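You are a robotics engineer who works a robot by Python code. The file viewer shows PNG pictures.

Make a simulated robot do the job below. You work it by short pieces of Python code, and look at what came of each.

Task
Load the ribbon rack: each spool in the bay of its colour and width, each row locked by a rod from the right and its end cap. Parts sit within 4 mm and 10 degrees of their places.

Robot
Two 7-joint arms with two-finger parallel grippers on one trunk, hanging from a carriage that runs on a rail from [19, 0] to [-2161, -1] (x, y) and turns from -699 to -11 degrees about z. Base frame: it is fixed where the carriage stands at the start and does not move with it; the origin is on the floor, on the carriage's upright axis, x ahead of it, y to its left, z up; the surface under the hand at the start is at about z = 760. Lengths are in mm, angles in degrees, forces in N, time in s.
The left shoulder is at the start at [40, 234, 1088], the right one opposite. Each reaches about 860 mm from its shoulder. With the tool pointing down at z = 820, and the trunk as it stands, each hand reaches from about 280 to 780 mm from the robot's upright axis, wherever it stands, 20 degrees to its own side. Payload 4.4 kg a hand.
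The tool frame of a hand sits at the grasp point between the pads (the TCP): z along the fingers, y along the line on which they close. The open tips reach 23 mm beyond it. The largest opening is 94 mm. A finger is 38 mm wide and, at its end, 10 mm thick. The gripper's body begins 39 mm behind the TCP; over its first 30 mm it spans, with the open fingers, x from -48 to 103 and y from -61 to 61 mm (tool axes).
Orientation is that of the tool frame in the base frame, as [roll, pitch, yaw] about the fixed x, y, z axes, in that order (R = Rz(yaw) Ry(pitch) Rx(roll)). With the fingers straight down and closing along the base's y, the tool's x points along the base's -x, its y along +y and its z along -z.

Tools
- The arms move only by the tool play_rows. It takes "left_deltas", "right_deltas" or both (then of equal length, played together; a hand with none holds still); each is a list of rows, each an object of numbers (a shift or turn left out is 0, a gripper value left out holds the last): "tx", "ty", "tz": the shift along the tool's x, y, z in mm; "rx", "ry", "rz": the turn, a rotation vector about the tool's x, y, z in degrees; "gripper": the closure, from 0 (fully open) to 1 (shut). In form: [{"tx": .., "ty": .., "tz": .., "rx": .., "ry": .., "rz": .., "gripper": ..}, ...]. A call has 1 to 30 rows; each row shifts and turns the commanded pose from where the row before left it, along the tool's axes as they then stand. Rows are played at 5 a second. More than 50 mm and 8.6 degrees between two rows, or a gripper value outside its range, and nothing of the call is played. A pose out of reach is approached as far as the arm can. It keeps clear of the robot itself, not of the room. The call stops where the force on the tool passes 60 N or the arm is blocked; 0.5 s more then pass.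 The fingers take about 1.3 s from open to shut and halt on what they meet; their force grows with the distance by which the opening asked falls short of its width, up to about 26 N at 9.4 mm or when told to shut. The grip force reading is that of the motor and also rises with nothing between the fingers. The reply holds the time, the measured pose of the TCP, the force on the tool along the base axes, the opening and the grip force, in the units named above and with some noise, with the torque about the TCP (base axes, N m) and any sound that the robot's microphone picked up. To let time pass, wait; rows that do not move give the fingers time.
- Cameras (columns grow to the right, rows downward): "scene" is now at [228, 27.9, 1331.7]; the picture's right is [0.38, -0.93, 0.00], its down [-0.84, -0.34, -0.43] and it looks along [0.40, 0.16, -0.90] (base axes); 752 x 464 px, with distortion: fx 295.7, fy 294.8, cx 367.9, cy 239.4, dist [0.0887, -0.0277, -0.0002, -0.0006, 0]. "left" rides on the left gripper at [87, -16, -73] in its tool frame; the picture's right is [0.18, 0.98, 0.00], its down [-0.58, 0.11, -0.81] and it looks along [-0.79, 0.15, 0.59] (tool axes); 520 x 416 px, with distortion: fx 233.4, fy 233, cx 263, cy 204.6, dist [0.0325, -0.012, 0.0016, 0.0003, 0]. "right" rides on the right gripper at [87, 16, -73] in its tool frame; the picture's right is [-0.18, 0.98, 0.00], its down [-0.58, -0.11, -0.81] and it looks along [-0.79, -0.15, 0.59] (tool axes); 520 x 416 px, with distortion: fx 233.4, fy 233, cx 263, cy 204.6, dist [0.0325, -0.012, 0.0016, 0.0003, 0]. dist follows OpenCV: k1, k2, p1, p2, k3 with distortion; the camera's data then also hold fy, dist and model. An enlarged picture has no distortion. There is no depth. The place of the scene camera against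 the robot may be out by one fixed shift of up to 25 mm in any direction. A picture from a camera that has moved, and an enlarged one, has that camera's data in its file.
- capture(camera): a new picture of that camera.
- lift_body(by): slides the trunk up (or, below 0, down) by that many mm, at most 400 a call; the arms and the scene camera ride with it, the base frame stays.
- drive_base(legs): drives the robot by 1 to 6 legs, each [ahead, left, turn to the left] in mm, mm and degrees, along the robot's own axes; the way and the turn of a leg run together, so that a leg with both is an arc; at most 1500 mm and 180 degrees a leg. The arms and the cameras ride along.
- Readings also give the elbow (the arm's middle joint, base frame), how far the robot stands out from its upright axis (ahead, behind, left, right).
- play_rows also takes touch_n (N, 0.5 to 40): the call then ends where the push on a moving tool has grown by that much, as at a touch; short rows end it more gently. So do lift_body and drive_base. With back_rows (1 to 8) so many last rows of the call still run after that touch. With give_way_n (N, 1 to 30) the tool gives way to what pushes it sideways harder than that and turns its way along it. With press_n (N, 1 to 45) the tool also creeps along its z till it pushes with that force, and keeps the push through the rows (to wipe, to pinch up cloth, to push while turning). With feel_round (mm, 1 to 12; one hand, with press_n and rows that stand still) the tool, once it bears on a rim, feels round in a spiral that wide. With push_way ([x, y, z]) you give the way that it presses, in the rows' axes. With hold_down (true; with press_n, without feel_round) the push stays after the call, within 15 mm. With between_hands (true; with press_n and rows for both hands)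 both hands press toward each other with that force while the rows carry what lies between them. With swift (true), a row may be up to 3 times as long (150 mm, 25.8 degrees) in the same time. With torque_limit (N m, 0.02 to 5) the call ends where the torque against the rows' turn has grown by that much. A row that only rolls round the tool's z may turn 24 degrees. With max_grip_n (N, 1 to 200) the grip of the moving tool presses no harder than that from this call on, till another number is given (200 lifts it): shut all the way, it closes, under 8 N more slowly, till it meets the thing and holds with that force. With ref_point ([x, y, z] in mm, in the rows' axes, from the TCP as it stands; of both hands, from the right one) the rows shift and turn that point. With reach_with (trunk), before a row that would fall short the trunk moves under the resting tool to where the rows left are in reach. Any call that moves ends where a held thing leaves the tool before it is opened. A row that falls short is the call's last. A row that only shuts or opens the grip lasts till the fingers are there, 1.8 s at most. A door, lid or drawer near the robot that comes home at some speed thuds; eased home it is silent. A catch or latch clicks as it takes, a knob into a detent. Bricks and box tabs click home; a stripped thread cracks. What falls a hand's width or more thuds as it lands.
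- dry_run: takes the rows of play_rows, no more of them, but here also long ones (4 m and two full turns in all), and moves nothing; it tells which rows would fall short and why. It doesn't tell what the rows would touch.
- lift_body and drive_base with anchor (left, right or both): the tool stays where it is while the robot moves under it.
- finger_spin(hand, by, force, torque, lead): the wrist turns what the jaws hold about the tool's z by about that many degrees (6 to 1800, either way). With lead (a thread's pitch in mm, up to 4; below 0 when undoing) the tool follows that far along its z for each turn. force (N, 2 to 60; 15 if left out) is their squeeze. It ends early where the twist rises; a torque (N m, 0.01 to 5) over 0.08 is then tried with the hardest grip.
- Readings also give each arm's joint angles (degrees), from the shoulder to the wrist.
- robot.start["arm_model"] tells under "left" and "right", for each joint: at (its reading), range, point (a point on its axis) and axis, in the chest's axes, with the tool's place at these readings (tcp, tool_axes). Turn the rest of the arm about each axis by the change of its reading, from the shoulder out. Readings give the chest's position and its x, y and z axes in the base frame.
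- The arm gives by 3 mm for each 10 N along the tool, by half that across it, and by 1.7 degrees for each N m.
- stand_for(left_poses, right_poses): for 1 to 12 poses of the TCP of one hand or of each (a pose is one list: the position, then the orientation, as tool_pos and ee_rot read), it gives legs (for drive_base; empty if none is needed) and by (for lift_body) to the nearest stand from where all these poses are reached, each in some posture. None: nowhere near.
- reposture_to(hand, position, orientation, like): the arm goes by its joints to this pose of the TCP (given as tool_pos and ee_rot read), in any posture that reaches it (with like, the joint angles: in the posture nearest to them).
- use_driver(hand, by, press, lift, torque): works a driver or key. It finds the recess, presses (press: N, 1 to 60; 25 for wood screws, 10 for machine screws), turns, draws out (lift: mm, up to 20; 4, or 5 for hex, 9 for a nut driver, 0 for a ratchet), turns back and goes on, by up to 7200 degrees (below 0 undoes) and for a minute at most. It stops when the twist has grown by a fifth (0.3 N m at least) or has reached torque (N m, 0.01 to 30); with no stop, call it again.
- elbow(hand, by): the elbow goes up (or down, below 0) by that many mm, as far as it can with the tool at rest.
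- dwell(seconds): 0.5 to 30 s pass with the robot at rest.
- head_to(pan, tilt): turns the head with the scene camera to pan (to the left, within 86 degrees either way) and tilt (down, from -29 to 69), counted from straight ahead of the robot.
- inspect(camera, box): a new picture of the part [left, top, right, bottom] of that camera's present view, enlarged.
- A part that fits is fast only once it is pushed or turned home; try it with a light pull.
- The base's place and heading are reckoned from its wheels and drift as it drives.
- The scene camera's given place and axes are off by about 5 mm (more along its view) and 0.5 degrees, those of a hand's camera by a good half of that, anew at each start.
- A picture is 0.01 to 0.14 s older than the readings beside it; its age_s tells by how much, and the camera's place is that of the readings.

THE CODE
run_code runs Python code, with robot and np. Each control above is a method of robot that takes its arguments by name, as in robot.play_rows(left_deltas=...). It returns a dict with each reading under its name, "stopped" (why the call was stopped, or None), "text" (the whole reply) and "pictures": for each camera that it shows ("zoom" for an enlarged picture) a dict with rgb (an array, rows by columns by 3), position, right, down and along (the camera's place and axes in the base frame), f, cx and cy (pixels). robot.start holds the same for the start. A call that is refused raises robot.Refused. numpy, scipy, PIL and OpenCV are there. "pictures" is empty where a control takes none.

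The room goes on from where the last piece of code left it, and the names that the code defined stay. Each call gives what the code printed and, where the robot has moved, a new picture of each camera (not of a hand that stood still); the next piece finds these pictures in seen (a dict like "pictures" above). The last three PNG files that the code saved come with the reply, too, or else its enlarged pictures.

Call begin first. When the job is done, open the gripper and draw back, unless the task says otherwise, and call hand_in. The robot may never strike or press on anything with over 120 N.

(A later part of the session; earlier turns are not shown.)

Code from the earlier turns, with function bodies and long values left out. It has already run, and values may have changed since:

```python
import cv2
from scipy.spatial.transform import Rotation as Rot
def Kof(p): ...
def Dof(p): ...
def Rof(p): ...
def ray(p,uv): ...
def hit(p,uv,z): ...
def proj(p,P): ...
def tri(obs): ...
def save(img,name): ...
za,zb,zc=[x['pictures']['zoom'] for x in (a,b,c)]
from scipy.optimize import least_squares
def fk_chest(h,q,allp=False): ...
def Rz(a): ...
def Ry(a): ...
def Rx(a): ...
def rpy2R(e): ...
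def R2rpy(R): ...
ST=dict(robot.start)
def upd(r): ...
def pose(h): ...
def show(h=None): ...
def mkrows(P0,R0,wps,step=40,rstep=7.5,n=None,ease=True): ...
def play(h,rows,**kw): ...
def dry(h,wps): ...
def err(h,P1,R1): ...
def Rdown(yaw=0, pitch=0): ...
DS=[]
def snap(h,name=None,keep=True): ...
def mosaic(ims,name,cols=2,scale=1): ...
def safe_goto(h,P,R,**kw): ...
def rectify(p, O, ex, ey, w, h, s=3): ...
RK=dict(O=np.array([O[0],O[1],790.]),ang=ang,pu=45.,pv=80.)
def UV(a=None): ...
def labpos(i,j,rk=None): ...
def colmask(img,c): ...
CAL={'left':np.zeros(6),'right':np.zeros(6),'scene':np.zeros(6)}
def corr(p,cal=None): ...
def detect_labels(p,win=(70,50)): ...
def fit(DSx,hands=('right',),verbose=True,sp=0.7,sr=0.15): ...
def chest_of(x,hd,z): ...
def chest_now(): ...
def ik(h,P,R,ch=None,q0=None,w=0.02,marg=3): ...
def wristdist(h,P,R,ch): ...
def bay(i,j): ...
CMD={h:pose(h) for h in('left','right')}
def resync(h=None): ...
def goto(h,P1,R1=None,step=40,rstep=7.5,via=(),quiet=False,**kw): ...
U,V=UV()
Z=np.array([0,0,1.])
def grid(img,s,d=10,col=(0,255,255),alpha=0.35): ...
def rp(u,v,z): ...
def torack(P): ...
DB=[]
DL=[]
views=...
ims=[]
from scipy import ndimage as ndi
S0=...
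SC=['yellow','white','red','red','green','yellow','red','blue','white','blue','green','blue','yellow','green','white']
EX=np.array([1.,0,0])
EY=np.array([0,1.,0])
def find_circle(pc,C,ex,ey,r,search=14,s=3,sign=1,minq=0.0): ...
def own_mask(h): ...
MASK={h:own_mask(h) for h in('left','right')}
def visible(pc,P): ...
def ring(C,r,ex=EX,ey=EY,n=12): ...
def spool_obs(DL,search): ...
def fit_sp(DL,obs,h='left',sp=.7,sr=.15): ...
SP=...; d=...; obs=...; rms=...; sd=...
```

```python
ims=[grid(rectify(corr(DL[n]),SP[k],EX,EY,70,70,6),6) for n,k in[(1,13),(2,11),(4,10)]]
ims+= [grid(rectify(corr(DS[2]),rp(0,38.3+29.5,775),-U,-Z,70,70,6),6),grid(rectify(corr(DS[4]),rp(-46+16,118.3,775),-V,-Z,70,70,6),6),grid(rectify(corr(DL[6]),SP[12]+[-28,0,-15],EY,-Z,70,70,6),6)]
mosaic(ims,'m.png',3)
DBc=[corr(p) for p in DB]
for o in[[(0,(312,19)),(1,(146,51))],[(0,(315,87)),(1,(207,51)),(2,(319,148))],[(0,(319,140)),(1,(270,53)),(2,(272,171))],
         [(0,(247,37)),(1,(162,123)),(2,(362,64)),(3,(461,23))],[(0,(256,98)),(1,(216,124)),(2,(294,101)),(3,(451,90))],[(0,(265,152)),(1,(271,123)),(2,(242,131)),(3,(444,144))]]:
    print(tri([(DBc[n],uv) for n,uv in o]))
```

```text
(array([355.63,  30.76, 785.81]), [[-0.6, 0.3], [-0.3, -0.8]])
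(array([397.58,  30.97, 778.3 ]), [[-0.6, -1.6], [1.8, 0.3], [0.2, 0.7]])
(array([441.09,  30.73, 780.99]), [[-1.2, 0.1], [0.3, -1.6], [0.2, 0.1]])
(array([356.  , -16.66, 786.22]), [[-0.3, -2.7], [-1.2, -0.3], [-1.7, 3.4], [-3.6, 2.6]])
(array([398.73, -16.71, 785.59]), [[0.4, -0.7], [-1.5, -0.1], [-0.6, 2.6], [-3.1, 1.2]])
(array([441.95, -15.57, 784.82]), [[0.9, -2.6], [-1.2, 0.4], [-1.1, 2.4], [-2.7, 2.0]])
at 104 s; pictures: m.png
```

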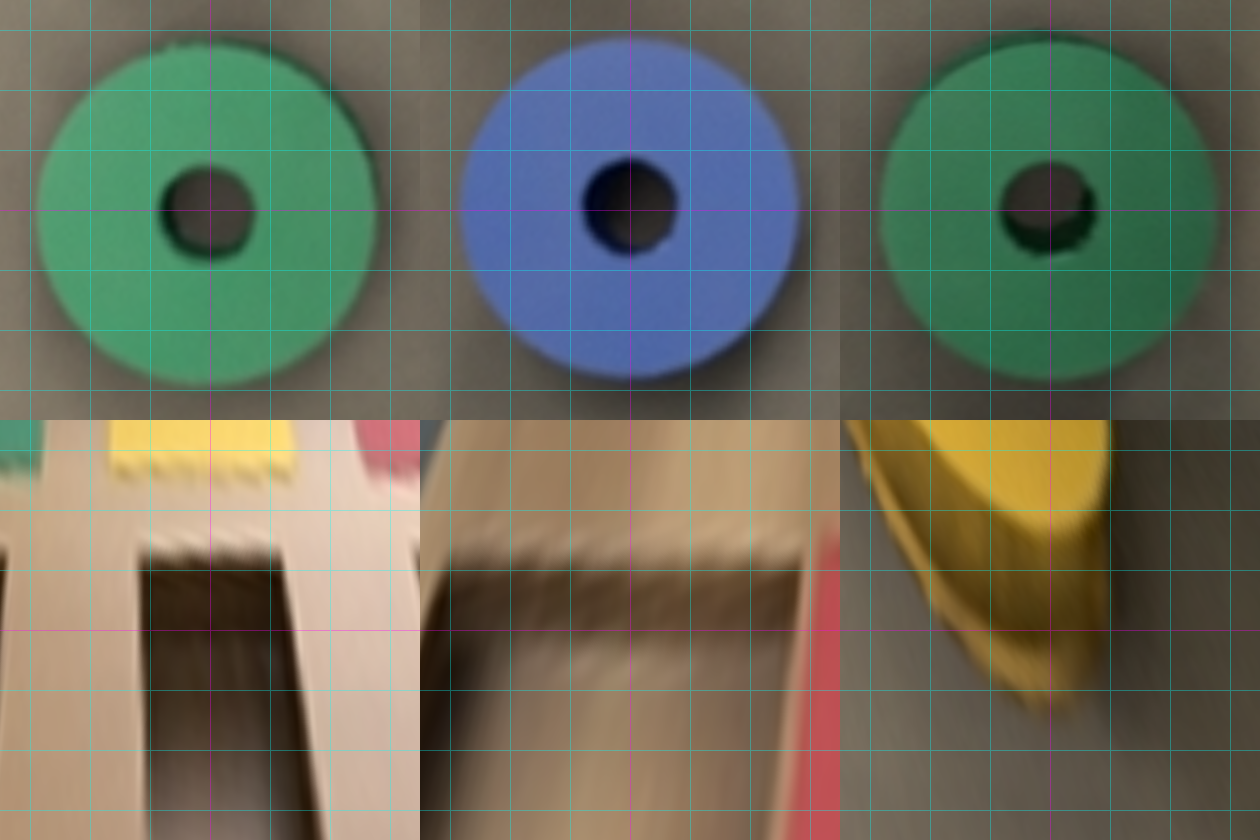

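```python
def frame(z=None,x=None,y=None):
    z=np.array(z,float);z/=np.linalg.norm(z)
    if x is not None:
        x=np.array(x,float);x=x-z*(x@z);x/=np.linalg.norm(x);y=np.cross(z,x)
    else:
        y=np.array(y,float);y=y-z*(y@z);y/=np.linalg.norm(y);x=np.cross(y,z)
    return np.c_[x,y,z]
def grip(h,g,**kw):
    return upd(robot.play_rows(**{h+'_deltas':[{'gripper':float(g)}]},**kw))
def gapto(h,mm,**kw): return grip(h,min(1,max(0,1-mm/94.)),**kw)
goto('left',[400,400,960],Rdown(0,0))
C=seen['scene']['position'];print(C)
P=np.array([480,20,1010.]);d=(P-C)/np.linalg.norm(P-C)
zR=np.cross(Z,d);zR/=np.linalg.norm(zR);R=frame(zR,x=-d);print(R)
safe_goto('right',P,R);gapto('right',30);show()
ps=snap('scene',keep=False);uv=proj(ps,P)[0]
z1=robot.inspect(camera='scene',box=[int(uv[0]-50),int(uv[1]-55),int(uv[0]+130),int(uv[1]+55)])['pictures']['zoom']
Pm,Rm=pose('right')
save(grid(rectify(z1,Pm+19*Rm[:,0]-20*Rm[:,2],-Rm[:,2],-Rm[:,1],140,130,8),8),'m.png')
```

```text
goto left err [ 1.8 -0.5  0.9] [ 0.3  0.1 -0.2]
[ 238.9  103.3 1340.6]
[[-0.58  0.75  0.33]
 [ 0.2  -0.26  0.95]
 [ 0.79  0.61 -0.  ]]
  goto right err [-0.6  1.8  1.3] [-0.04  0.06  0.52]
left [398.2 400.8 959.1] [-179.7    0.2 -179.7] F [-0.1  0.5 -0.4] gap 94.1 gf 0.1 q [ 113.   41. -115.  104.  104.  -76.   34.]
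right [ 481.2   20.3 1010.5] [ 90.  -52.2 160.5] F [ 0.2 -0.6 -0.3] gap 29.6 gf 0.1 q [ 21.  58. -26. 141.  36. -26. 173.]
base [11.9, 2.6, 24.7] chest [13.3, 0.4, 1085.5] t 110.2 stopped None
at 111 s; pictures: scene, right, left, m.png
```

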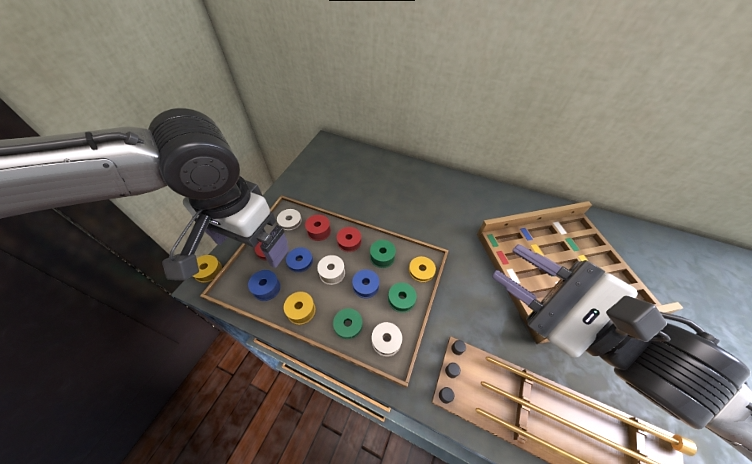

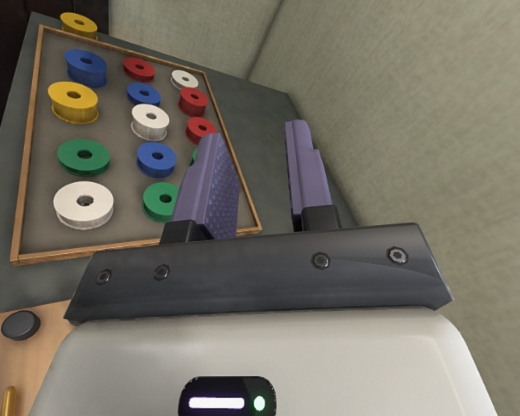

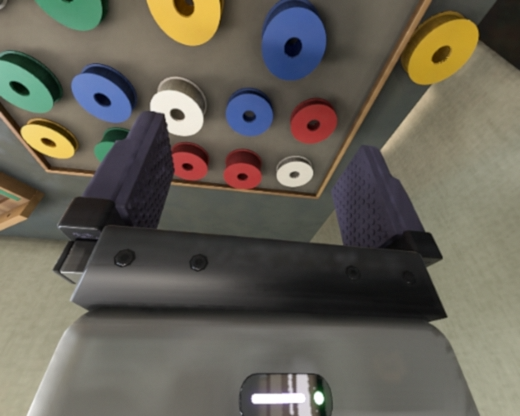

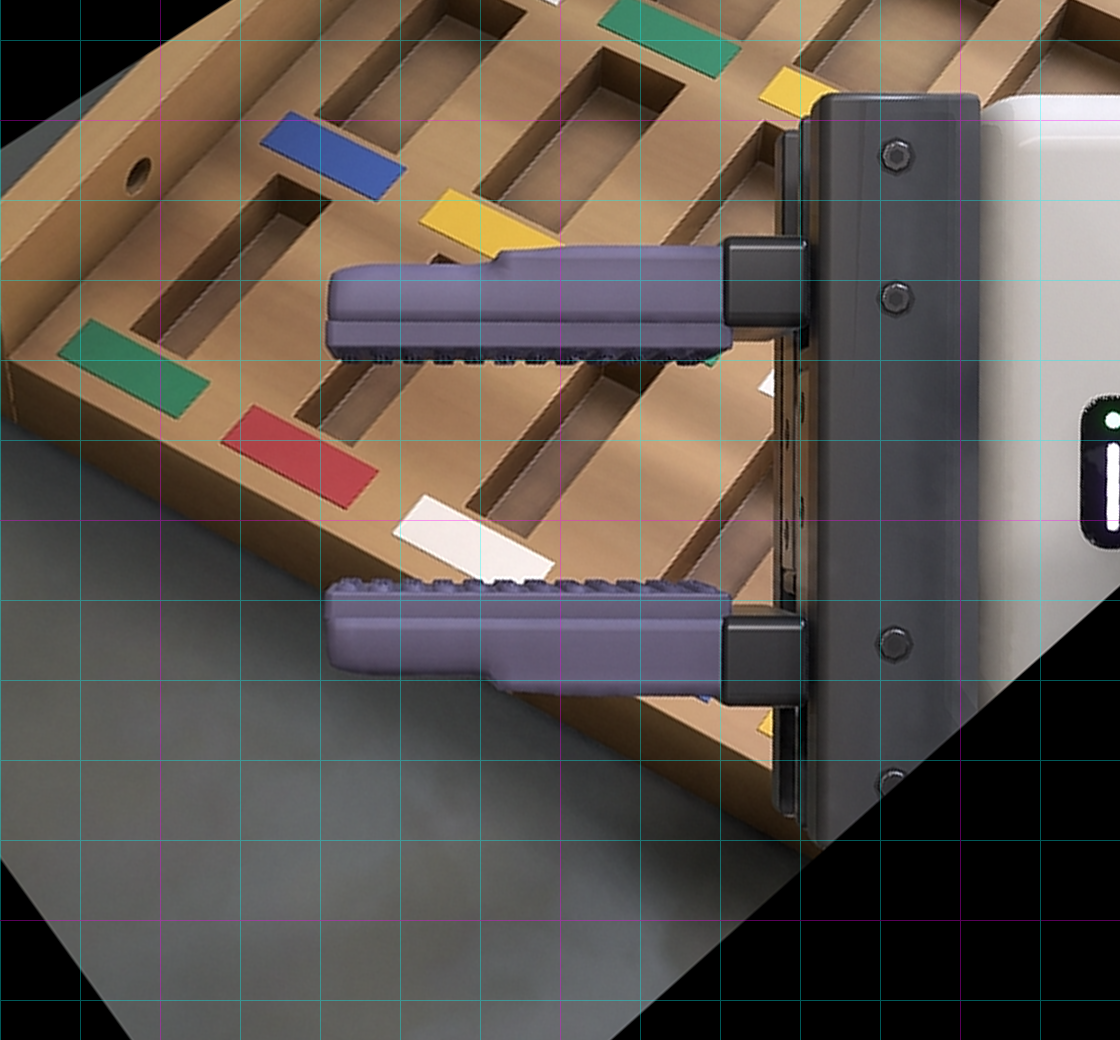

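```python
print(ST['right_elbow'],ST['left_elbow'])
HD=24.7;Fw=Rz(HD)[:,0];Lf=Rz(HD)[:,1]
zR=(Lf-Z)/np.sqrt(2);zL=(-Lf-Z)/np.sqrt(2)
RH_R=frame(zR,x=-Fw);RH_L=frame(zL,x=zR)
HP=np.array([520,130,900.])   # spool centre at the handover
for h,R,P in(('right',RH_R,HP-38*zR),('left',RH_L,HP-12*zL)):
    q,e=ik(h,P,R,q0=[85,50,-85,100,90,-80,90]);C,Rc=chest_now();print(h,q,e,C+Rc@fk_chest(h,q,True)[2][3])
safe_goto('right',HP-130*zR,RH_R);show();print(ST['right_elbow'])
```

```text
[368.1, -434.4, 899.2] [116.6, 552.9, 1190.2]
right [ 70.62  46.25 -70.85 105.08 105.37 -61.37  50.49] 0.010693579888622467 [ 494.84 -311.98 1002.2 ]
left [ 73.58  19.52 -78.05  95.    89.72 -54.61 -20.84] 0.02703892128124363 [230.58 463.43 989.05]
  goto right err [-0.89  1.49  0.32] [0.23 0.22 0.3 ]
left [398.5 401.  959.2] [-179.7    0.2 -179.8] F [ 0.4 -0.5  0.3] gap 94.1 gf 0.1 q [ 113.   41. -115.  104.  105.  -77.   34.]
right [559.3  45.  991.6] [ 135.3    0.1 -155.6] F [ 0.3 -0.5  0.7] gap 29.6 gf 0.0 q [ 69.  51. -57. 104. 110. -74.  49.]
base [12.0, 2.6, 24.7] chest [13.0, -0.1, 1082.9] t 113.7 stopped None
[484.6, -344.2, 1004.2]
at 114 s; pictures: scene, right
```

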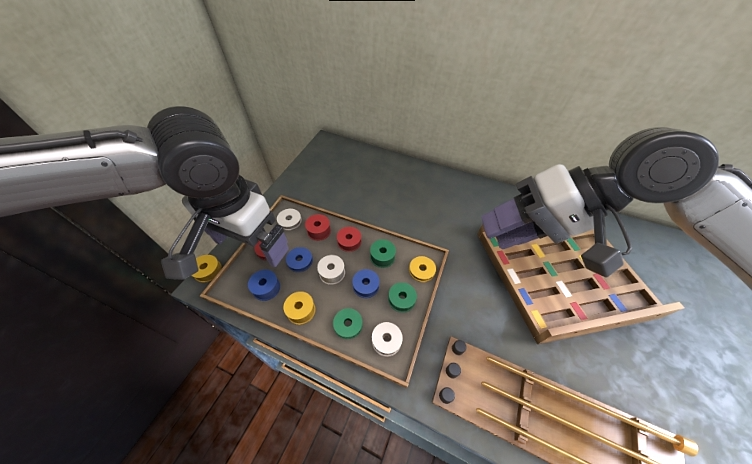

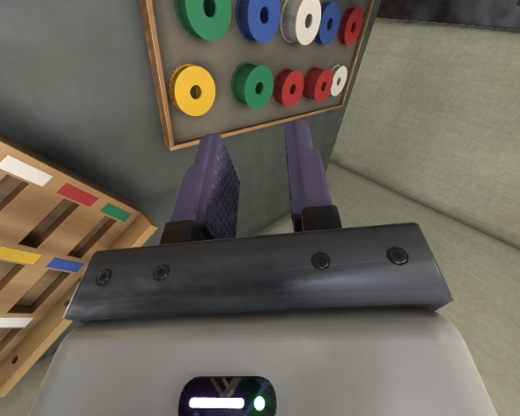

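```python
TC=np.array([hit(corr(DL[3]),[[461,92]],776)[0],hit(corr(DL[4]),[[44,22]],776)[0],[0,0,0],hit(corr(DL[5]),[[327,160]],776)[0]]);TC[2]=TC[1]+TC[3]-TC[0];print(TC)
WID=[21,13,29,21,29,13,13,13,29,21,21,29,29,13,21]
SP[1]=[556,481,781.3];SP[4]=[571,236,797.3]
left_in=set(range(15))
def seg_d(P,A,B):
    t=np.clip((P-A)@(B-A)/((B-A)@(B-A)),0,1);return np.linalg.norm(P-(A+t[:,None]*(B-A)),axis=1)
def clearance(k,yaw,gap=72):
    R=Rz(yaw)[:2,:2];pts=np.array([[x,s*y] for x in np.linspace(-19,19,7) for y in(gap/2,gap/2+7,gap/2+13) for s in(-1,1)])@R.T+SP[k][:2]
    c=[np.linalg.norm(pts-SP[m][:2],axis=1).min()-28 for m in left_in if m!=k]
    ctr=TC[:,:2].mean(0);T=TC[:,:2]+3*np.sign(ctr-TC[:,:2])
    c+=[seg_d(pts,T[a],T[(a+1)%4]).min()-4 for a in range(4)]
    return min(c)
def best_yaw(k):
    ys=np.arange(-110,46,5);sc=[min(clearance(k,y),10)-abs(y+40)*0.02 for y in ys];y=ys[int(np.argmax(sc))];return y,clearance(k,y)
for k in range(15):print(k,best_yaw(k))
k=12;yaw=best_yaw(k)[0]
safe_goto('left',SP[k]+[0,0,60],Rdown(yaw,0));gapto('left',72)
p=snap('left',keep=False);print(find_circle(corr(p),SP[k],EX,EY,7.7,8),SP[k]);show('left')
```

```text
[[620.96 543.48 776.  ]
 [635.63 103.56 776.  ]
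 [336.17  92.94 776.  ]
 [321.5  532.85 776.  ]]
0 (np.int64(-85), np.float64(11.734250409968402))
1 (np.int64(-50), np.float64(7.452018544587965))
2 (np.int64(-35), np.float64(5.122839333350029))
3 (np.int64(-35), np.float64(5.122839333350029))
4 (np.int64(-35), np.float64(8.477718259368125))
5 (np.int64(-95), np.float64(5.219384547731167))
6 (np.int64(-50), np.float64(7.452018544587965))
7 (np.int64(-45), np.float64(12.3018269516526))
8 (np.int64(-45), np.float64(12.03077293285515))
9 (np.int64(-45), np.float64(12.030772932855129))
10 (np.int64(-55), np.float64(9.937202442940924))
11 (np.int64(-40), np.float64(12.70240081728701))
12 (np.int64(-15), np.float64(11.616228211013372))
13 (np.int64(-40), np.float64(7.558769760298883))
14 (np.int64(-45), np.float64(5.107975188588954))
  goto left err [-0.96  1.14 -0.93] [ 0.12  0.07 -0.4 ]
(array([378.91, 332.57, 797.17]), np.float64(0.4374024597529072), np.float64(1.0)) [379.24 333.24 797.17]
left [380.2 332.5 858.4] [-180.     0.1  165. ] F [0.4 0.3 0.5] gap 71.8 gf 0.0 q [ 103.   36. -118.  112.   93.  -68.   34.]
at 116 s; pictures: scene, left
```

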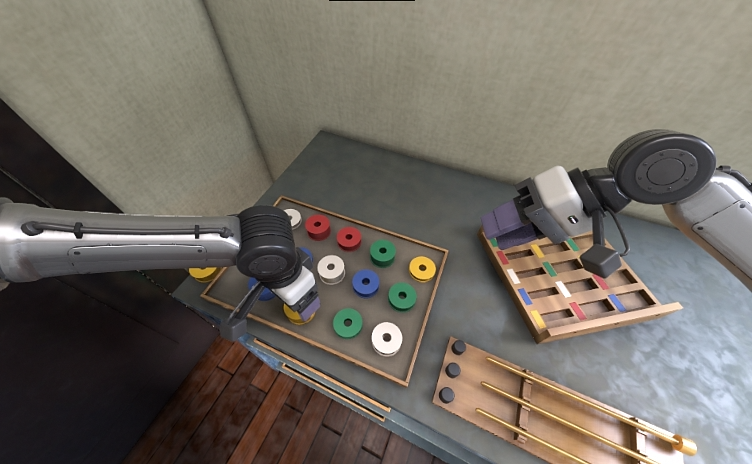

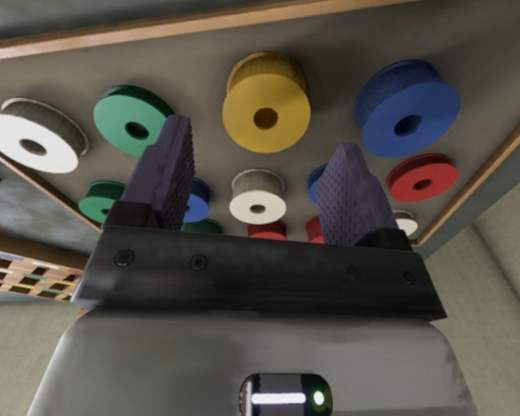

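```python
Rp=Rdown(yaw,0)
goto('left',[379,333,800],Rp,step=20)
r=goto('left',[379,333,784],Rp,step=1.5,touch_n=3);print(r['text'])
```

```text
goto left err [ 2.   1.  -0.3] [0.03 0.1  0.  ]
STOPPED stopped in row 10 (left hand): the force on the tool changed by as much as was asked; the commanded pose now lies on the row's line, as far along as the tool got
  goto left err [ 0.5  1.5 -7.7] [0.03 0.1  0.  ]
time_s: 119.8
left_tool_pos: [378.5, 331.5, 791.7]
left_ee_rot: [-180.0, 0.1, 165.0]
left_force: [0.2, -0.8, -0.1]
left_ft_torque: [0.0, 0.0, 0.0]
left_finger_gap: 71.8
left_gripper_force: 0.1
left_joint angles: [96.2, 33.6, -120.9, 109.0, 85.8, -62.3, 35.4]
left_elbow: [172.6, 534.5, 1107.7]
right_tool_pos: [558.9, 44.7, 991.6]
right_ee_rot: [135.1, 0.1, -155.9]
right_force: [0.5, -0.4, -0.1]
right_ft_torque: [0.01, 0.01, 0.01]
right_finger_gap: 29.6
right_gripper_force: 0.1
right_joint angles: [68.6, 51.2, -57.0, 104.6, 109.8, -74.0, 49.0]
right_elbow: [484.1, -346.3, 1010.2]
left joints allow a turn about the tool's z of: [200.0, -140.0]
trunk travel left (down, up): [-223.0, 547.0]
robot x, y, heading: [12.0, 2.6, 24.7]
stands out: [569.0, 94.0, 498.0, 592.0]
chest position: [14.3, 0.5, 1085.2]
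chest axes: [[0.9093, 0.4161, 0.0], [-0.4161, 0.9093, 0.0], [0.0, 0.0, 1.0]]
head pan, tilt: [-0.1, 55.1]
stopped in row 10 (left hand): the force on the tool changed by as much as was asked; the commanded pose now lies on the row's line, as far along as the tool got
at 120 s; pictures: scene, left
```

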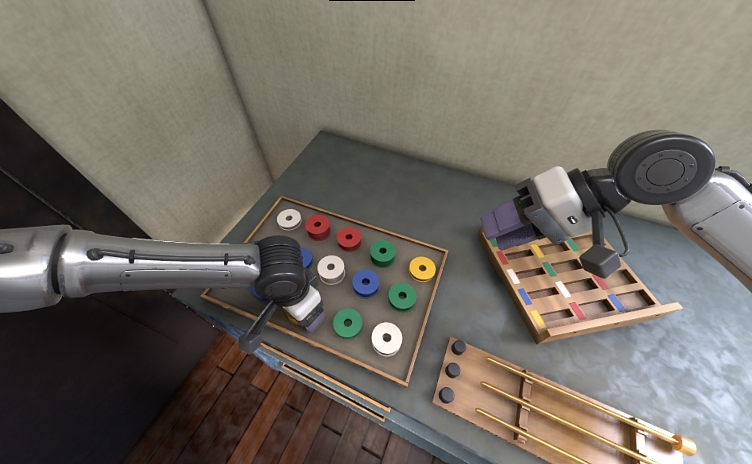

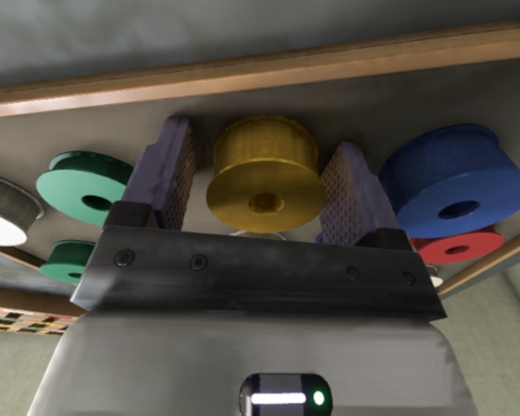

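```python
def goto(h,P1,R1=None,step=40,rstep=7.5,via=(),quiet=False,**kw):
    P,R=CMD[h];P1=np.array(P1,float)
    if R1 is None:R1=R
    rows=mkrows(P,R,list(via)+[(P1,R1)],step,rstep);r=None
    for i in range(0,len(rows),30):
        r=upd(robot.play_rows(**{h+'_deltas':rows[i:i+30]},**kw))
        if r['stopped']:break
    e=err(h,P1,R1)
    CMD[h]=(P1,R1.copy())
    if r['stopped']:
        if 'on the row' in r['stopped'] and not via and np.allclose(R,R1,atol=1e-3):
            d=(P1-P)/np.linalg.norm(P1-P);CMD[h]=(P+d*((pose(h)[0]-P)@d),R1.copy())
            print('  touch',h,pose(h)[0],'F',np.array(ST[h+'_force']))
        else: print('  STOPPED',r['stopped']);resync(h)
    elif np.linalg.norm(e[0])>5 or np.linalg.norm(e[1])>2: print('  BIG ERR',h,e);resync(h)
    elif not quiet: print('  goto',h,'err',e[0],e[1])
    return r
CMD['left']=(np.array([379,333,791.7]),Rp)
grip('left',1,max_grip_n=14);show('left')
p0=snap('left',keep=False)
goto('left',[379,333,860],Rp,step=15);show('left')
p1=snap('left',keep=False)
def inhand(p):  # camera dict in the tool's own frame
    q=corr(p);P,R=p['tool'];q=dict(q)
    return q
Pm,Rm=p1['tool']
C,sc,fr=find_circle(corr(p1),Pm-6*Rm[:,2],Rm[:,0],Rm[:,1],7.8,6);print(Rm.T@(C-Pm),sc,fr)
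save(grid(rectify(corr(p1),Pm-5.5*Rm[:,2],Rm[:,1],-Rm[:,0],90,90,8),8),'m.png')
```

```text
left [378.5 331.7 791.8] [179.9   0.1 165. ] F [ 0.3 -0.1 -1. ] gap 56.3 gf 13.3 q [  96.   34. -121.  109.   86.  -62.   35.]
  goto left err [ 0.4 -0.1  1.1] [-0.07  0.12 -0.  ]
left [378.6 333.1 858.9] [179.9   0.1 165. ] F [0.  0.9 0. ] gap 56.3 gf 13.1 q [ 103.   36. -117.  112.   92.  -68.   34.]
[-4.67 -0.67 -6.  ] 0.32669444106395223 1.0
at 124 s; pictures: scene, left, m.png
```

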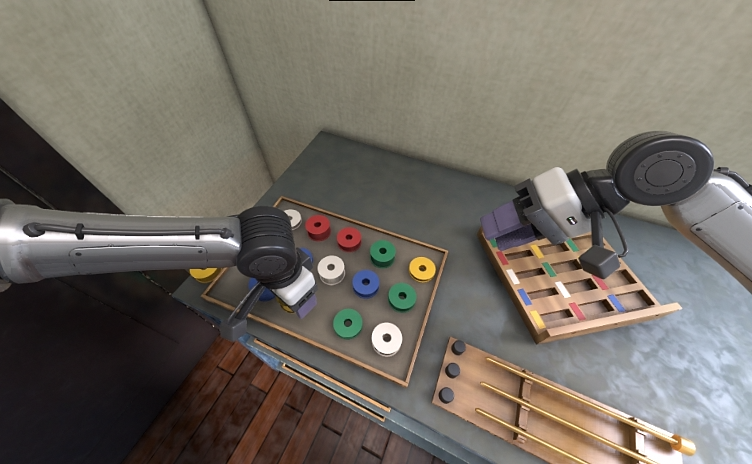

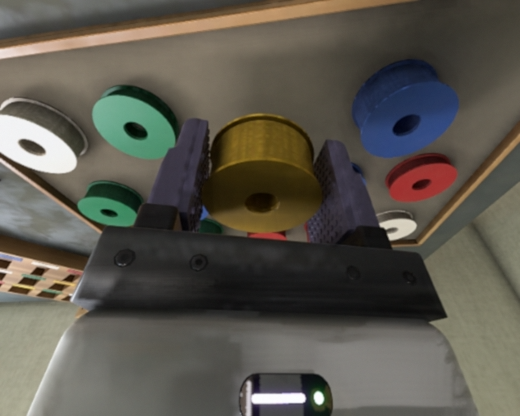

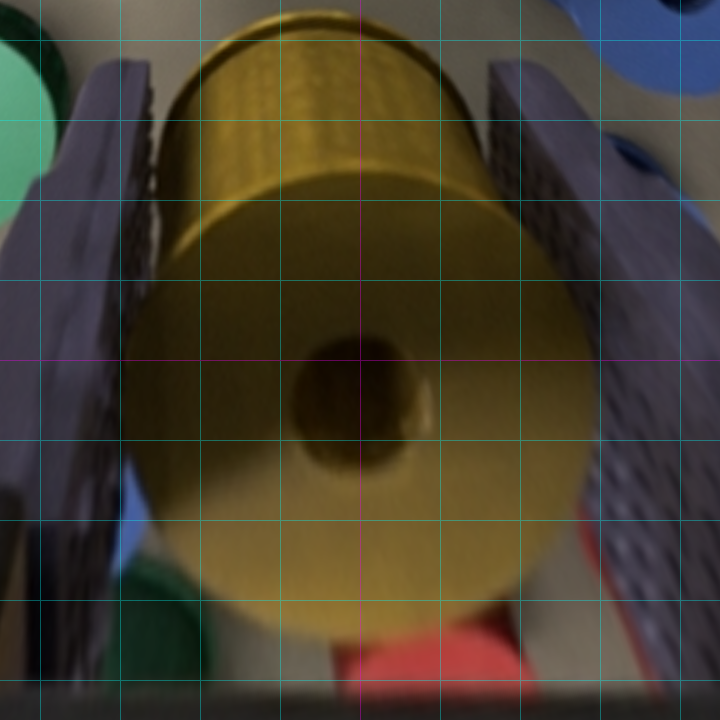

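```python
w=29
def Lpose(w): return HP-(23.5-w/2)*zL
gapto('right',55)
safe_goto('left',Lpose(w)-30*zL+[0,0,20],RH_L,via=[(np.array([400,310,900.]),Rp)])
goto('left',Lpose(w),RH_L,step=15)
goto('right',HP-75*zR,RH_R,step=20);show();print(ST['left_elbow'],ST['right_elbow'])
pr=snap('right',keep=False);Pm,Rm=pr['tool']
save(grid(rectify(corr(pr),HP,Rm[:,1],-Rm[:,2],100,120,7),7),'m.png')
uv=proj(seen['scene'],HP)[0]
z1=robot.inspect(camera='scene',box=[int(uv[0]-90),int(uv[1]-70),int(uv[0]+110),int(uv[1]+55)])['pictures']['zoom'];save(z1['rgb'],'z.png')
```

```text
goto left err [0.68 1.05 1.58] [ 0.15  0.15 -0.17]
  goto left err [0.64 0.58 1.96] [ 0.09  0.04 -0.  ]
  goto right err [0.56 0.92 0.03] [0.05 0.13 0.6 ]
left [516.6 135.5 904.8] [180.   45.1 114.7] F [ 0.4 -0.1  0.6] gap 56.3 gf 12.8 q [ 85.  20. -94.  95. 101. -41. -22.]
right [541.6  80.9 953. ] [ 135.1    0.1 -155.9] F [ 0.2 -0.5 -0.2] gap 54.5 gf 0.0 q [ 66.  47. -60. 105. 104. -70.  51.]
base [11.9, 2.6, 24.7] chest [12.9, -0.3, 1086.4] t 129.5 stopped None
[239.5, 468.1, 1053.4] [490.0, -321.2, 987.4]
at 130 s; pictures: scene, right, left, m.png, z.png
```

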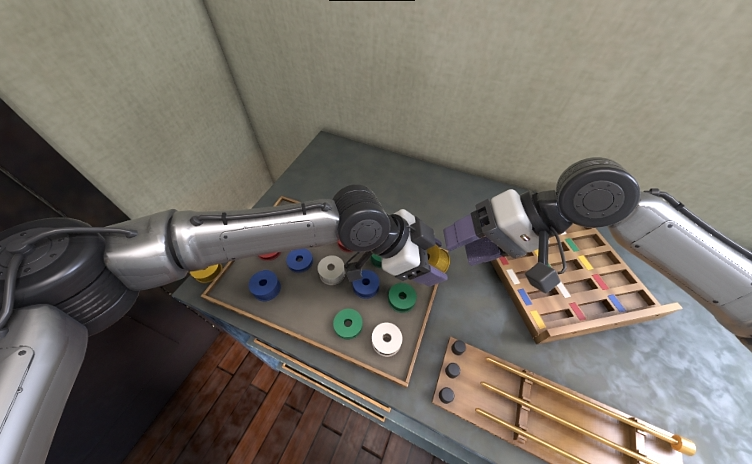

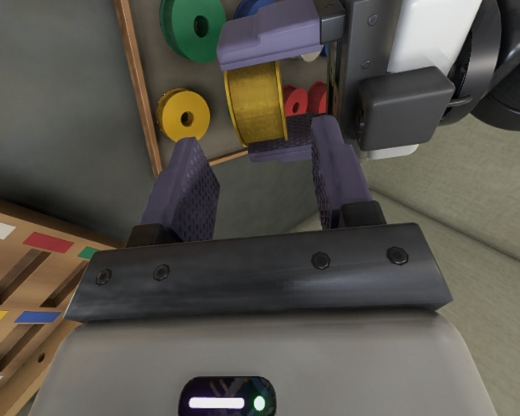

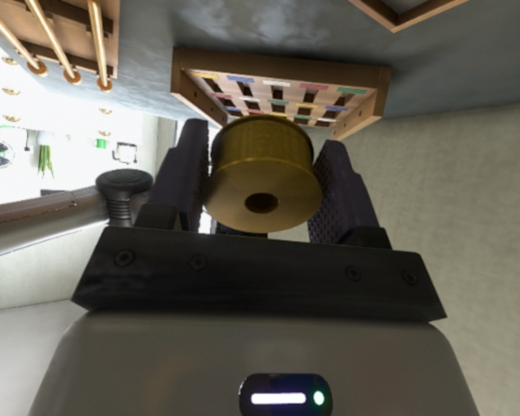

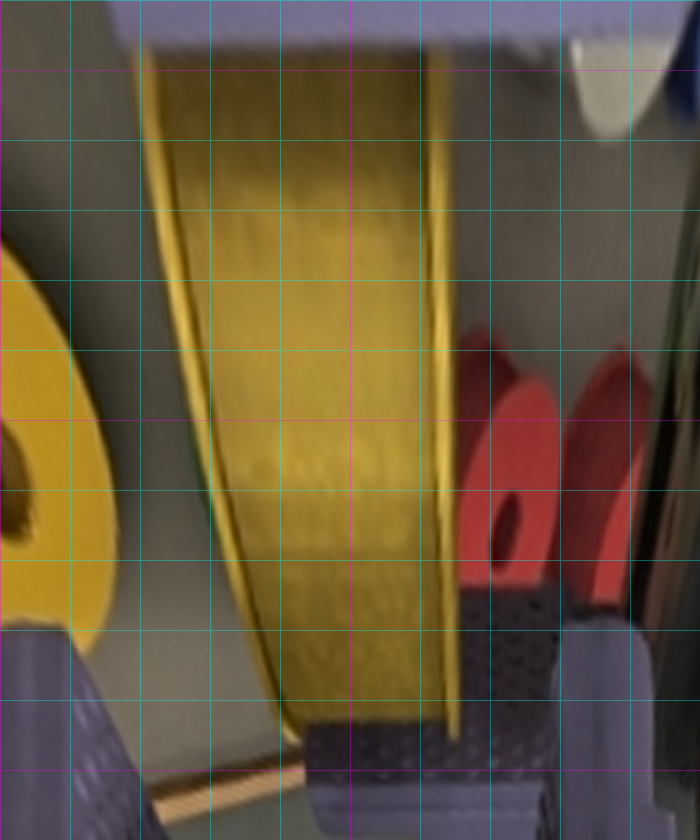

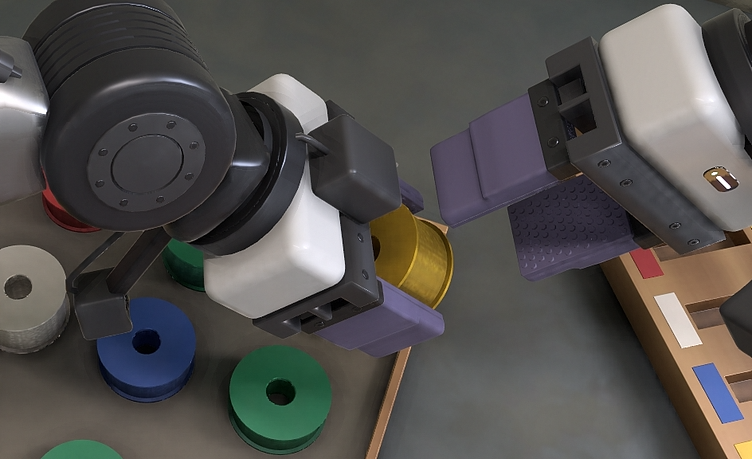

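```python
def overlay(p,curves,scale=3,box=None,col=(0,255,255)):
    pc=corr(p) if 'h' in p else p;img=p['rgb'];box=box or(0,0,img.shape[1],img.shape[0])
    im=cv2.resize(img[box[1]:box[3],box[0]:box[2]],None,fx=scale,fy=scale,interpolation=cv2.INTER_CUBIC)
    for c in curves:
        uv=(proj(pc,c)-box[:2]+.5)*scale-.5
        for a in uv: cv2.circle(im,(int(round(a[0])),int(round(a[1]))),1,col,-1)
    return im
def spool_curves(C,axis,w,r=28.5):
    R=frame(axis,x=[.3,.5,.8]);return [ring(np.array(C)+s*w/2*R[:,2],r,R[:,0],R[:,1],60) for s in(-1,1)]
gapto('right',46)
OV=38.5
goto('right',HP-OV*zR,RH_R,step=8,touch_n=5)
pa=snap('right',keep=False);Pm,Rm=pa['tool']
grip('right',1,max_grip_n=16);show()
pb=snap('right',keep=False);show()
mosaic([overlay(p,spool_curves(p['tool'][0]+OV*p['tool'][1][:,2],p['tool'][1][:,1],29),4,(170,30,370,240)) for p in(pa,pb)],'m.png')
```

```text
goto right err [ 0.38 -0.13  0.02] [0.05 0.13 0.6 ]
left [517.1 135.2 904.5] [-179.9   45.1  114.9] F [ 2.  -0.2 -0.8] gap 56.3 gf 12.9 q [ 85.  20. -94.  95. 101. -41. -22.]
right [531.2 105.5 926.9] [ 135.1    0.1 -155.8] F [-1.2  0.1  0.6] gap 29.8 gf 14.9 q [ 64.  44. -61. 105. 101. -67.  52.]
base [11.9, 2.6, 24.7] chest [13.0, -0.5, 1086.3] t 134.5 stopped None
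left [517.1 135.2 904.6] [-179.9   45.1  114.9] F [ 1.7  0.1 -0.7] gap 56.3 gf 12.9 q [ 85.  20. -94.  95. 101. -41. -22.]
right [531.2 105.5 927. ] [ 135.1    0.1 -155.7] F [-1.9  0.6  0. ] gap 29.8 gf 14.8 q [ 64.  44. -61. 105. 101. -67.  52.]
base [11.9, 2.6, 24.7] chest [13.0, -0.5, 1086.3] t 135.0 stopped None
at 135 s; pictures: scene, right, m.png
```

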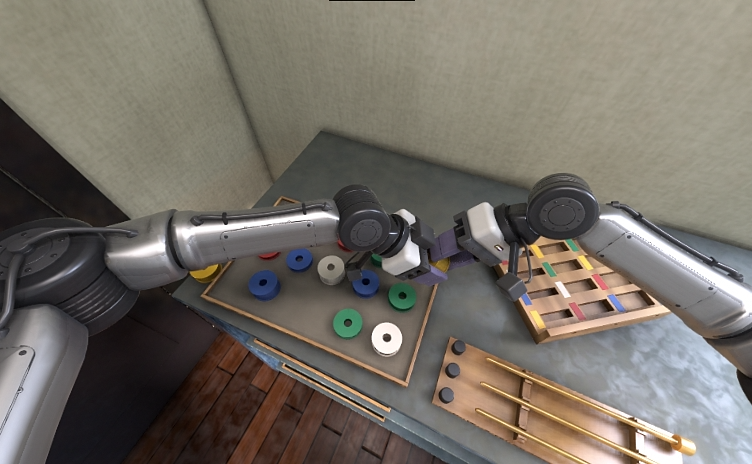

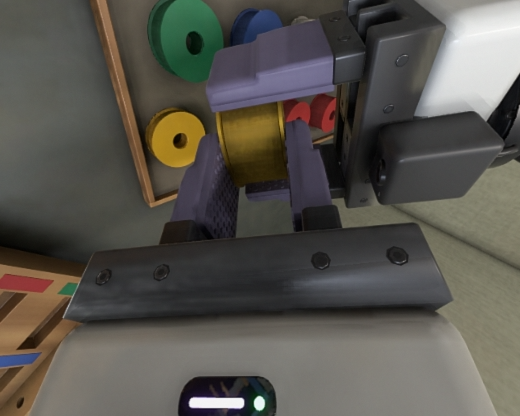

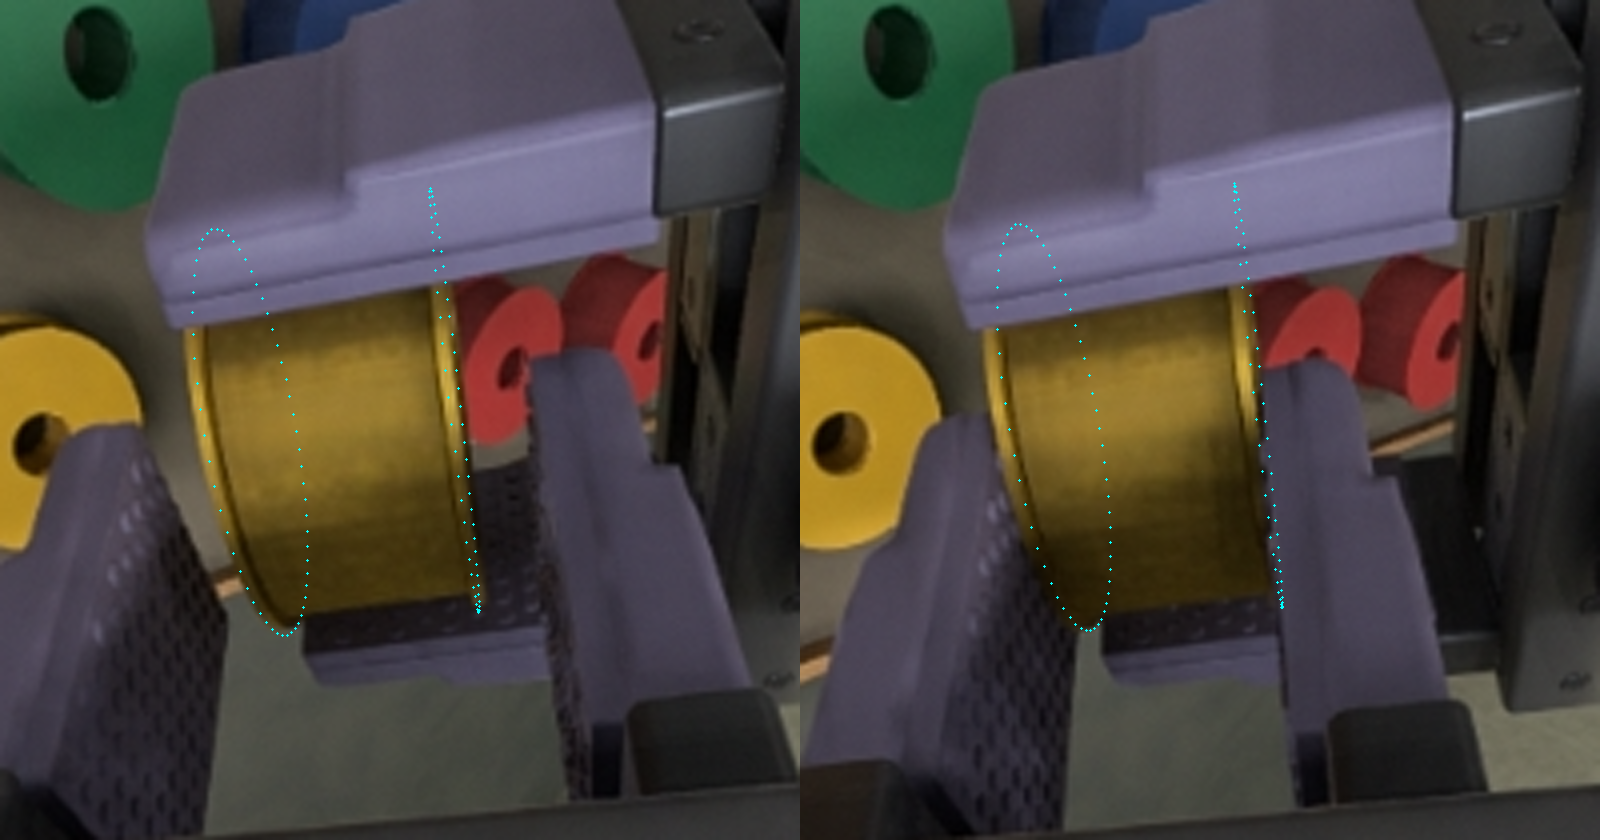

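```python
WID=[w_+1 for w_ in WID]
gapto('left',72)
goto('left',Lpose(30)-60*zL,RH_L,step=20)
pc_=snap('right',keep=False)
BV=38.4
def bayc(i,j,z=801): return rp((2-j)*46.1,(i-1)*80.2+BV,z)
RPL=Rdown(RK['ang']-90,0)
print(RPL)
tgt=bayc(2,2,801)+[0,0,OV+50]
safe_goto('right',tgt,RPL,via=[(HP-OV*zR+[40,-70,20],RH_R)]);show()
pd=snap('right',keep=False)
def bay_curves(i,j):
    U,V=UV();C=bayc(i,j,RK['O'][2]);hw=(16+8*i)/2;t=np.linspace(-1,1,20)[:,None]
    return [C+s*hw*U+29.5*t*V for s in(-1,1)]+[C+s*29.5*V+hw*t[::2]*U for s in(-1,1)]
mosaic([overlay(pc_,spool_curves(pc_['tool'][0]+OV*pc_['tool'][1][:,2],pc_['tool'][1][:,1],30),4,(160,0,360,240)),overlay(pd,spool_curves(pd['tool'][0]+OV*pd['tool'][1][:,2],pd['tool'][1][:,1],30)+bay_curves(2,2)+bay_curves(2,1)+bay_curves(2,3),4,(160,0,360,240))],'m.png')
```

```text
goto left err [ 0.36  0.81 -0.56] [ 0.09  0.04 -0.2 ]
[[-0.6  0.8  0. ]
 [ 0.8  0.6  0. ]
 [ 0.   0.  -1. ]]
  goto right err [-0.11  2.16 -1.  ] [-0.1   0.3   0.83]
left [499.5 172.9 948.7] [-179.9   45.1  114.9] F [1.2 0.2 0.6] gap 71.9 gf 0.1 q [ 88.  26. -92.  99. 105. -45. -24.]
right [ 744.8 -193.5  890.5] [179.7   0.1 126.3] F [ 0.6  0.6 -0.8] gap 29.8 gf 14.7 q [ 76.  58. -72.  74.  81. -93.  93.]
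base [12.0, 2.6, 24.7] chest [12.6, -0.0, 1088.1] t 140.7 stopped None
at 141 s; pictures: scene, right, left, m.png
```

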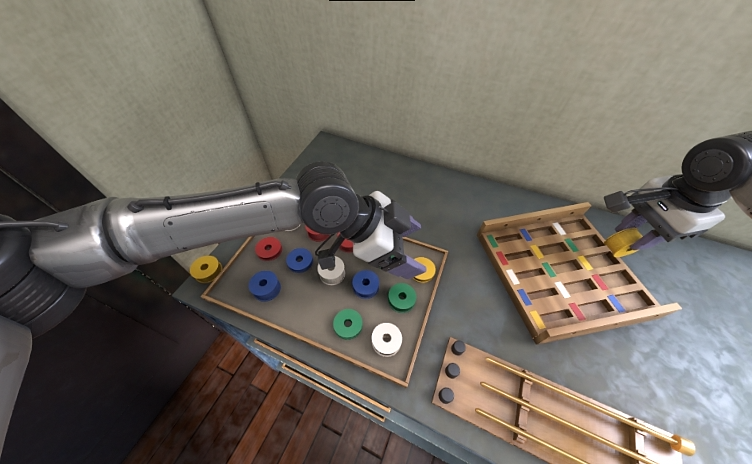

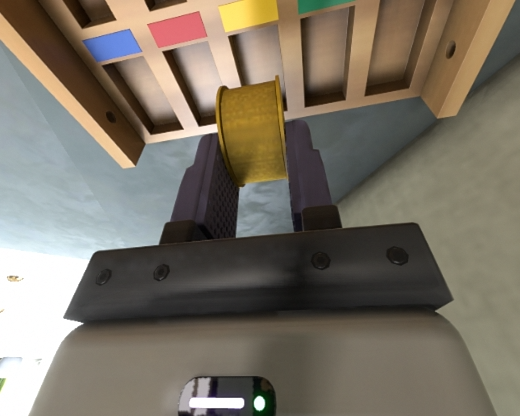

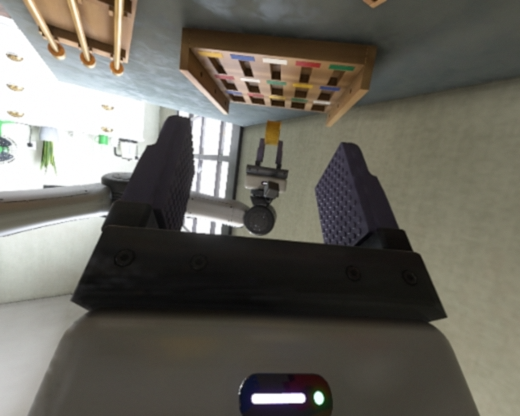

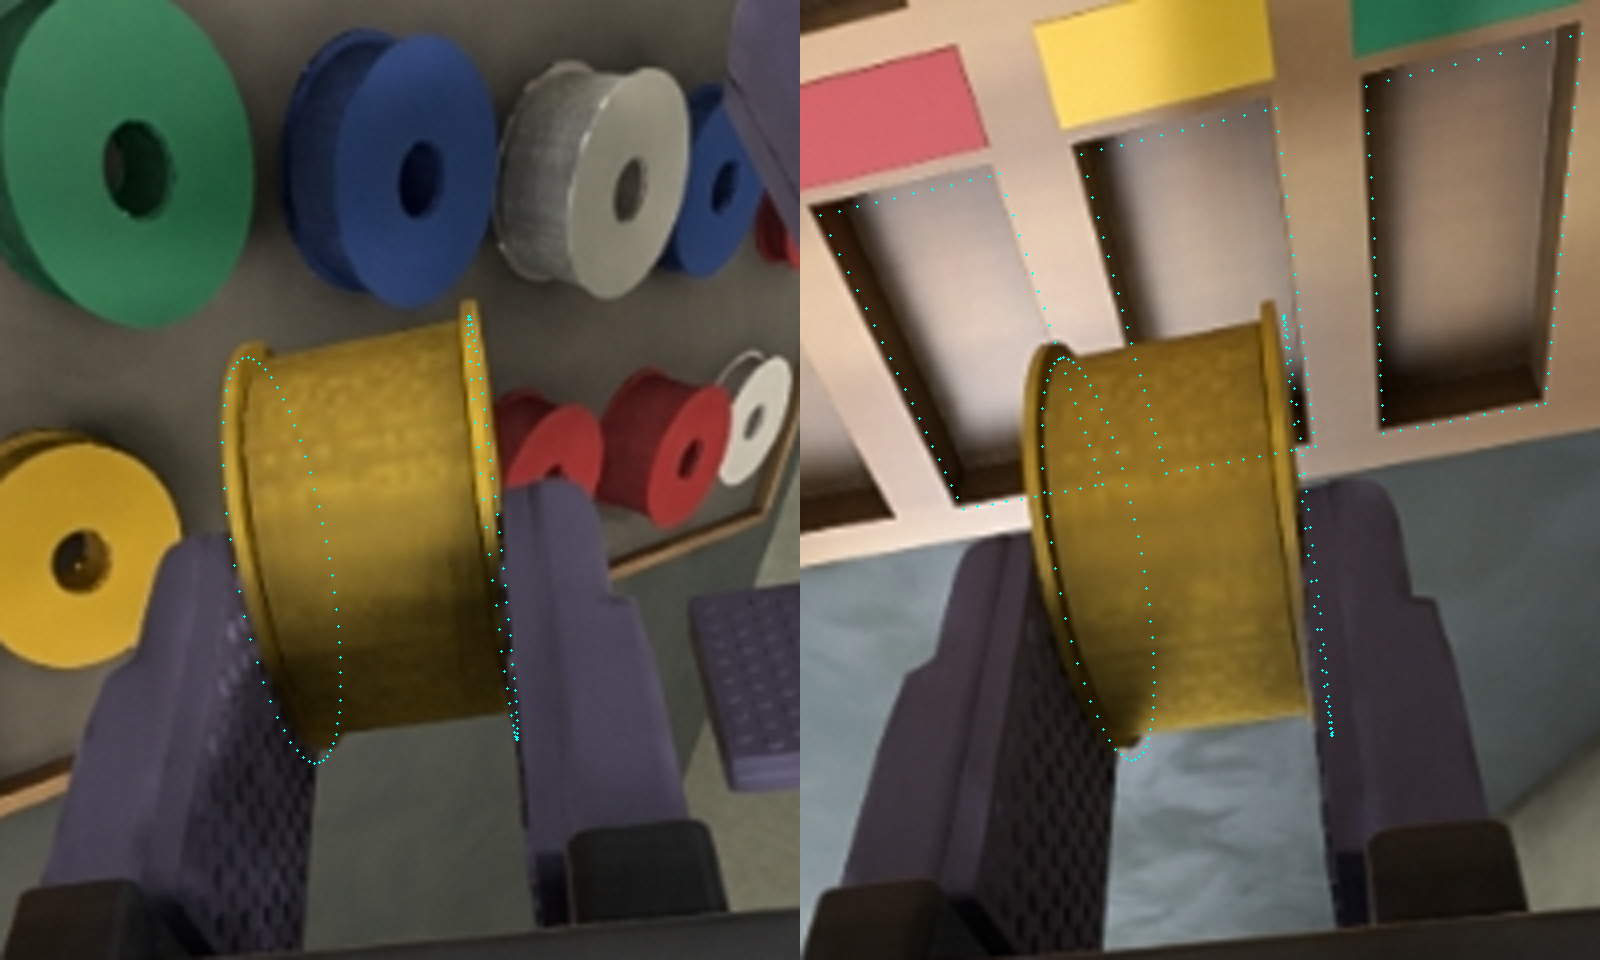

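```python
def camtool(ps):
    t=np.median([p['tool'][1].T@(p['position']-p['tool'][0]) for p in ps],0)
    Rc=Rot.from_matrix([Rof(p)@p['tool'][1] for p in ps]).mean().as_matrix();return t,Rc
CT={'right':camtool(DS+DB),'left':camtool(DL)};print(CT)
def attool(p,P,R):
    # the picture with the camera placed on the given tool pose
    t,Rc=CT[p['h']];q=dict(p);q['position']=np.array(P)+R@t;q['right'],q['down'],q['along']=Rc@R.T;q['tool']=(np.array(P),R);return q
def toolpose_from_cam(p):
    t,Rc=CT[p['h']];u,s,vt=np.linalg.svd(Rof(p));R=(u@vt).T@Rc;return p['position']-R@t,R
def locate(p,minn=2):
    # true tool pose in the rack's frame of reference, from the labels (x, y, yaw free; height and tilt weakly)
    lab=detect_labels(p,(50,30));P0,R0=toolpose_from_cam(p)
    if len(lab)<minn:return None
    X=[labpos(i,j) for i,j,*_ in lab];uv=np.array([l[2] for l in lab])
    def f(x):
        q=corr(attool(p,P0+x[:3],Rot.from_rotvec(np.radians(x[3:])).as_matrix()@R0))
        return np.r_[((proj(q,X)-uv)/.3).ravel(),x[:2]/4,x[2]/1.,x[3:5]/.1,x[5]/.4]
    s=least_squares(f,np.zeros(6));x=s.x
    return P0+x[:3],Rot.from_rotvec(np.radians(x[3:])).as_matrix()@R0,len(lab),x,np.sqrt(np.mean(s.fun[:-6]**2))*.3
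tgt=bayc(2,2,801)+[0,0,OV+22]
goto('right',tgt,RPL,step=10)
for n in range(4):
    p=snap('right',keep=False);L=locate(p)
    print(torack(p['tool'][0]),torack(toolpose_from_cam(p)[0]),torack(L[0]),np.degrees(Rot.from_matrix(L[1]@RPL.T).as_rotvec()),L[2],L[3],round(L[4],2))
print(torack(tgt))
```

```text
{'right': (array([ 87.14,  16.59, -73.14]), array([[-0.18,  0.98,  0.  ],
       [-0.58, -0.11, -0.81],
       [-0.79, -0.15,  0.59]])), 'left': (array([ 88.37, -16.81, -72.83]), array([[ 0.18,  0.98, -0.  ],
       [-0.58,  0.11, -0.81],
       [-0.79,  0.15,  0.59]]))}
  goto right err [ 0.39  2.76 -0.2 ] [-0.18  0.24  0.53]
[ -2.01 120.79 861.7 ] [ -3.42 119.21 862.63] [ -2.63 120.67 862.55] [ 0.23 -0.28 -0.62] 3 [ 1.51 -0.69 -0.08  0.01 -0.02 -0.05] 0.21
[ -2.07 120.86 861.8 ] [ -3.42 119.35 862.74] [ -2.78 120.77 862.39] [ 0.23 -0.29 -0.56] 3 [ 1.36 -0.74 -0.35  0.01 -0.02  0.02] 0.18
[ -2.07 120.86 861.8 ] [ -3.41 119.35 862.74] [ -2.65 120.7  862.61] [ 0.23 -0.29 -0.56] 3 [ 1.42 -0.62 -0.13  0.01 -0.02  0.02] 0.23
[ -2.07 120.86 861.8 ] [ -3.35 119.27 862.74] [ -2.83 120.77 862.27] [ 0.23 -0.29 -0.57] 3 [ 1.32 -0.89 -0.47  0.01 -0.02 -0.  ] 0.13
[ -0.  118.6 861.5]
at 144 s; pictures: scene, right
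```

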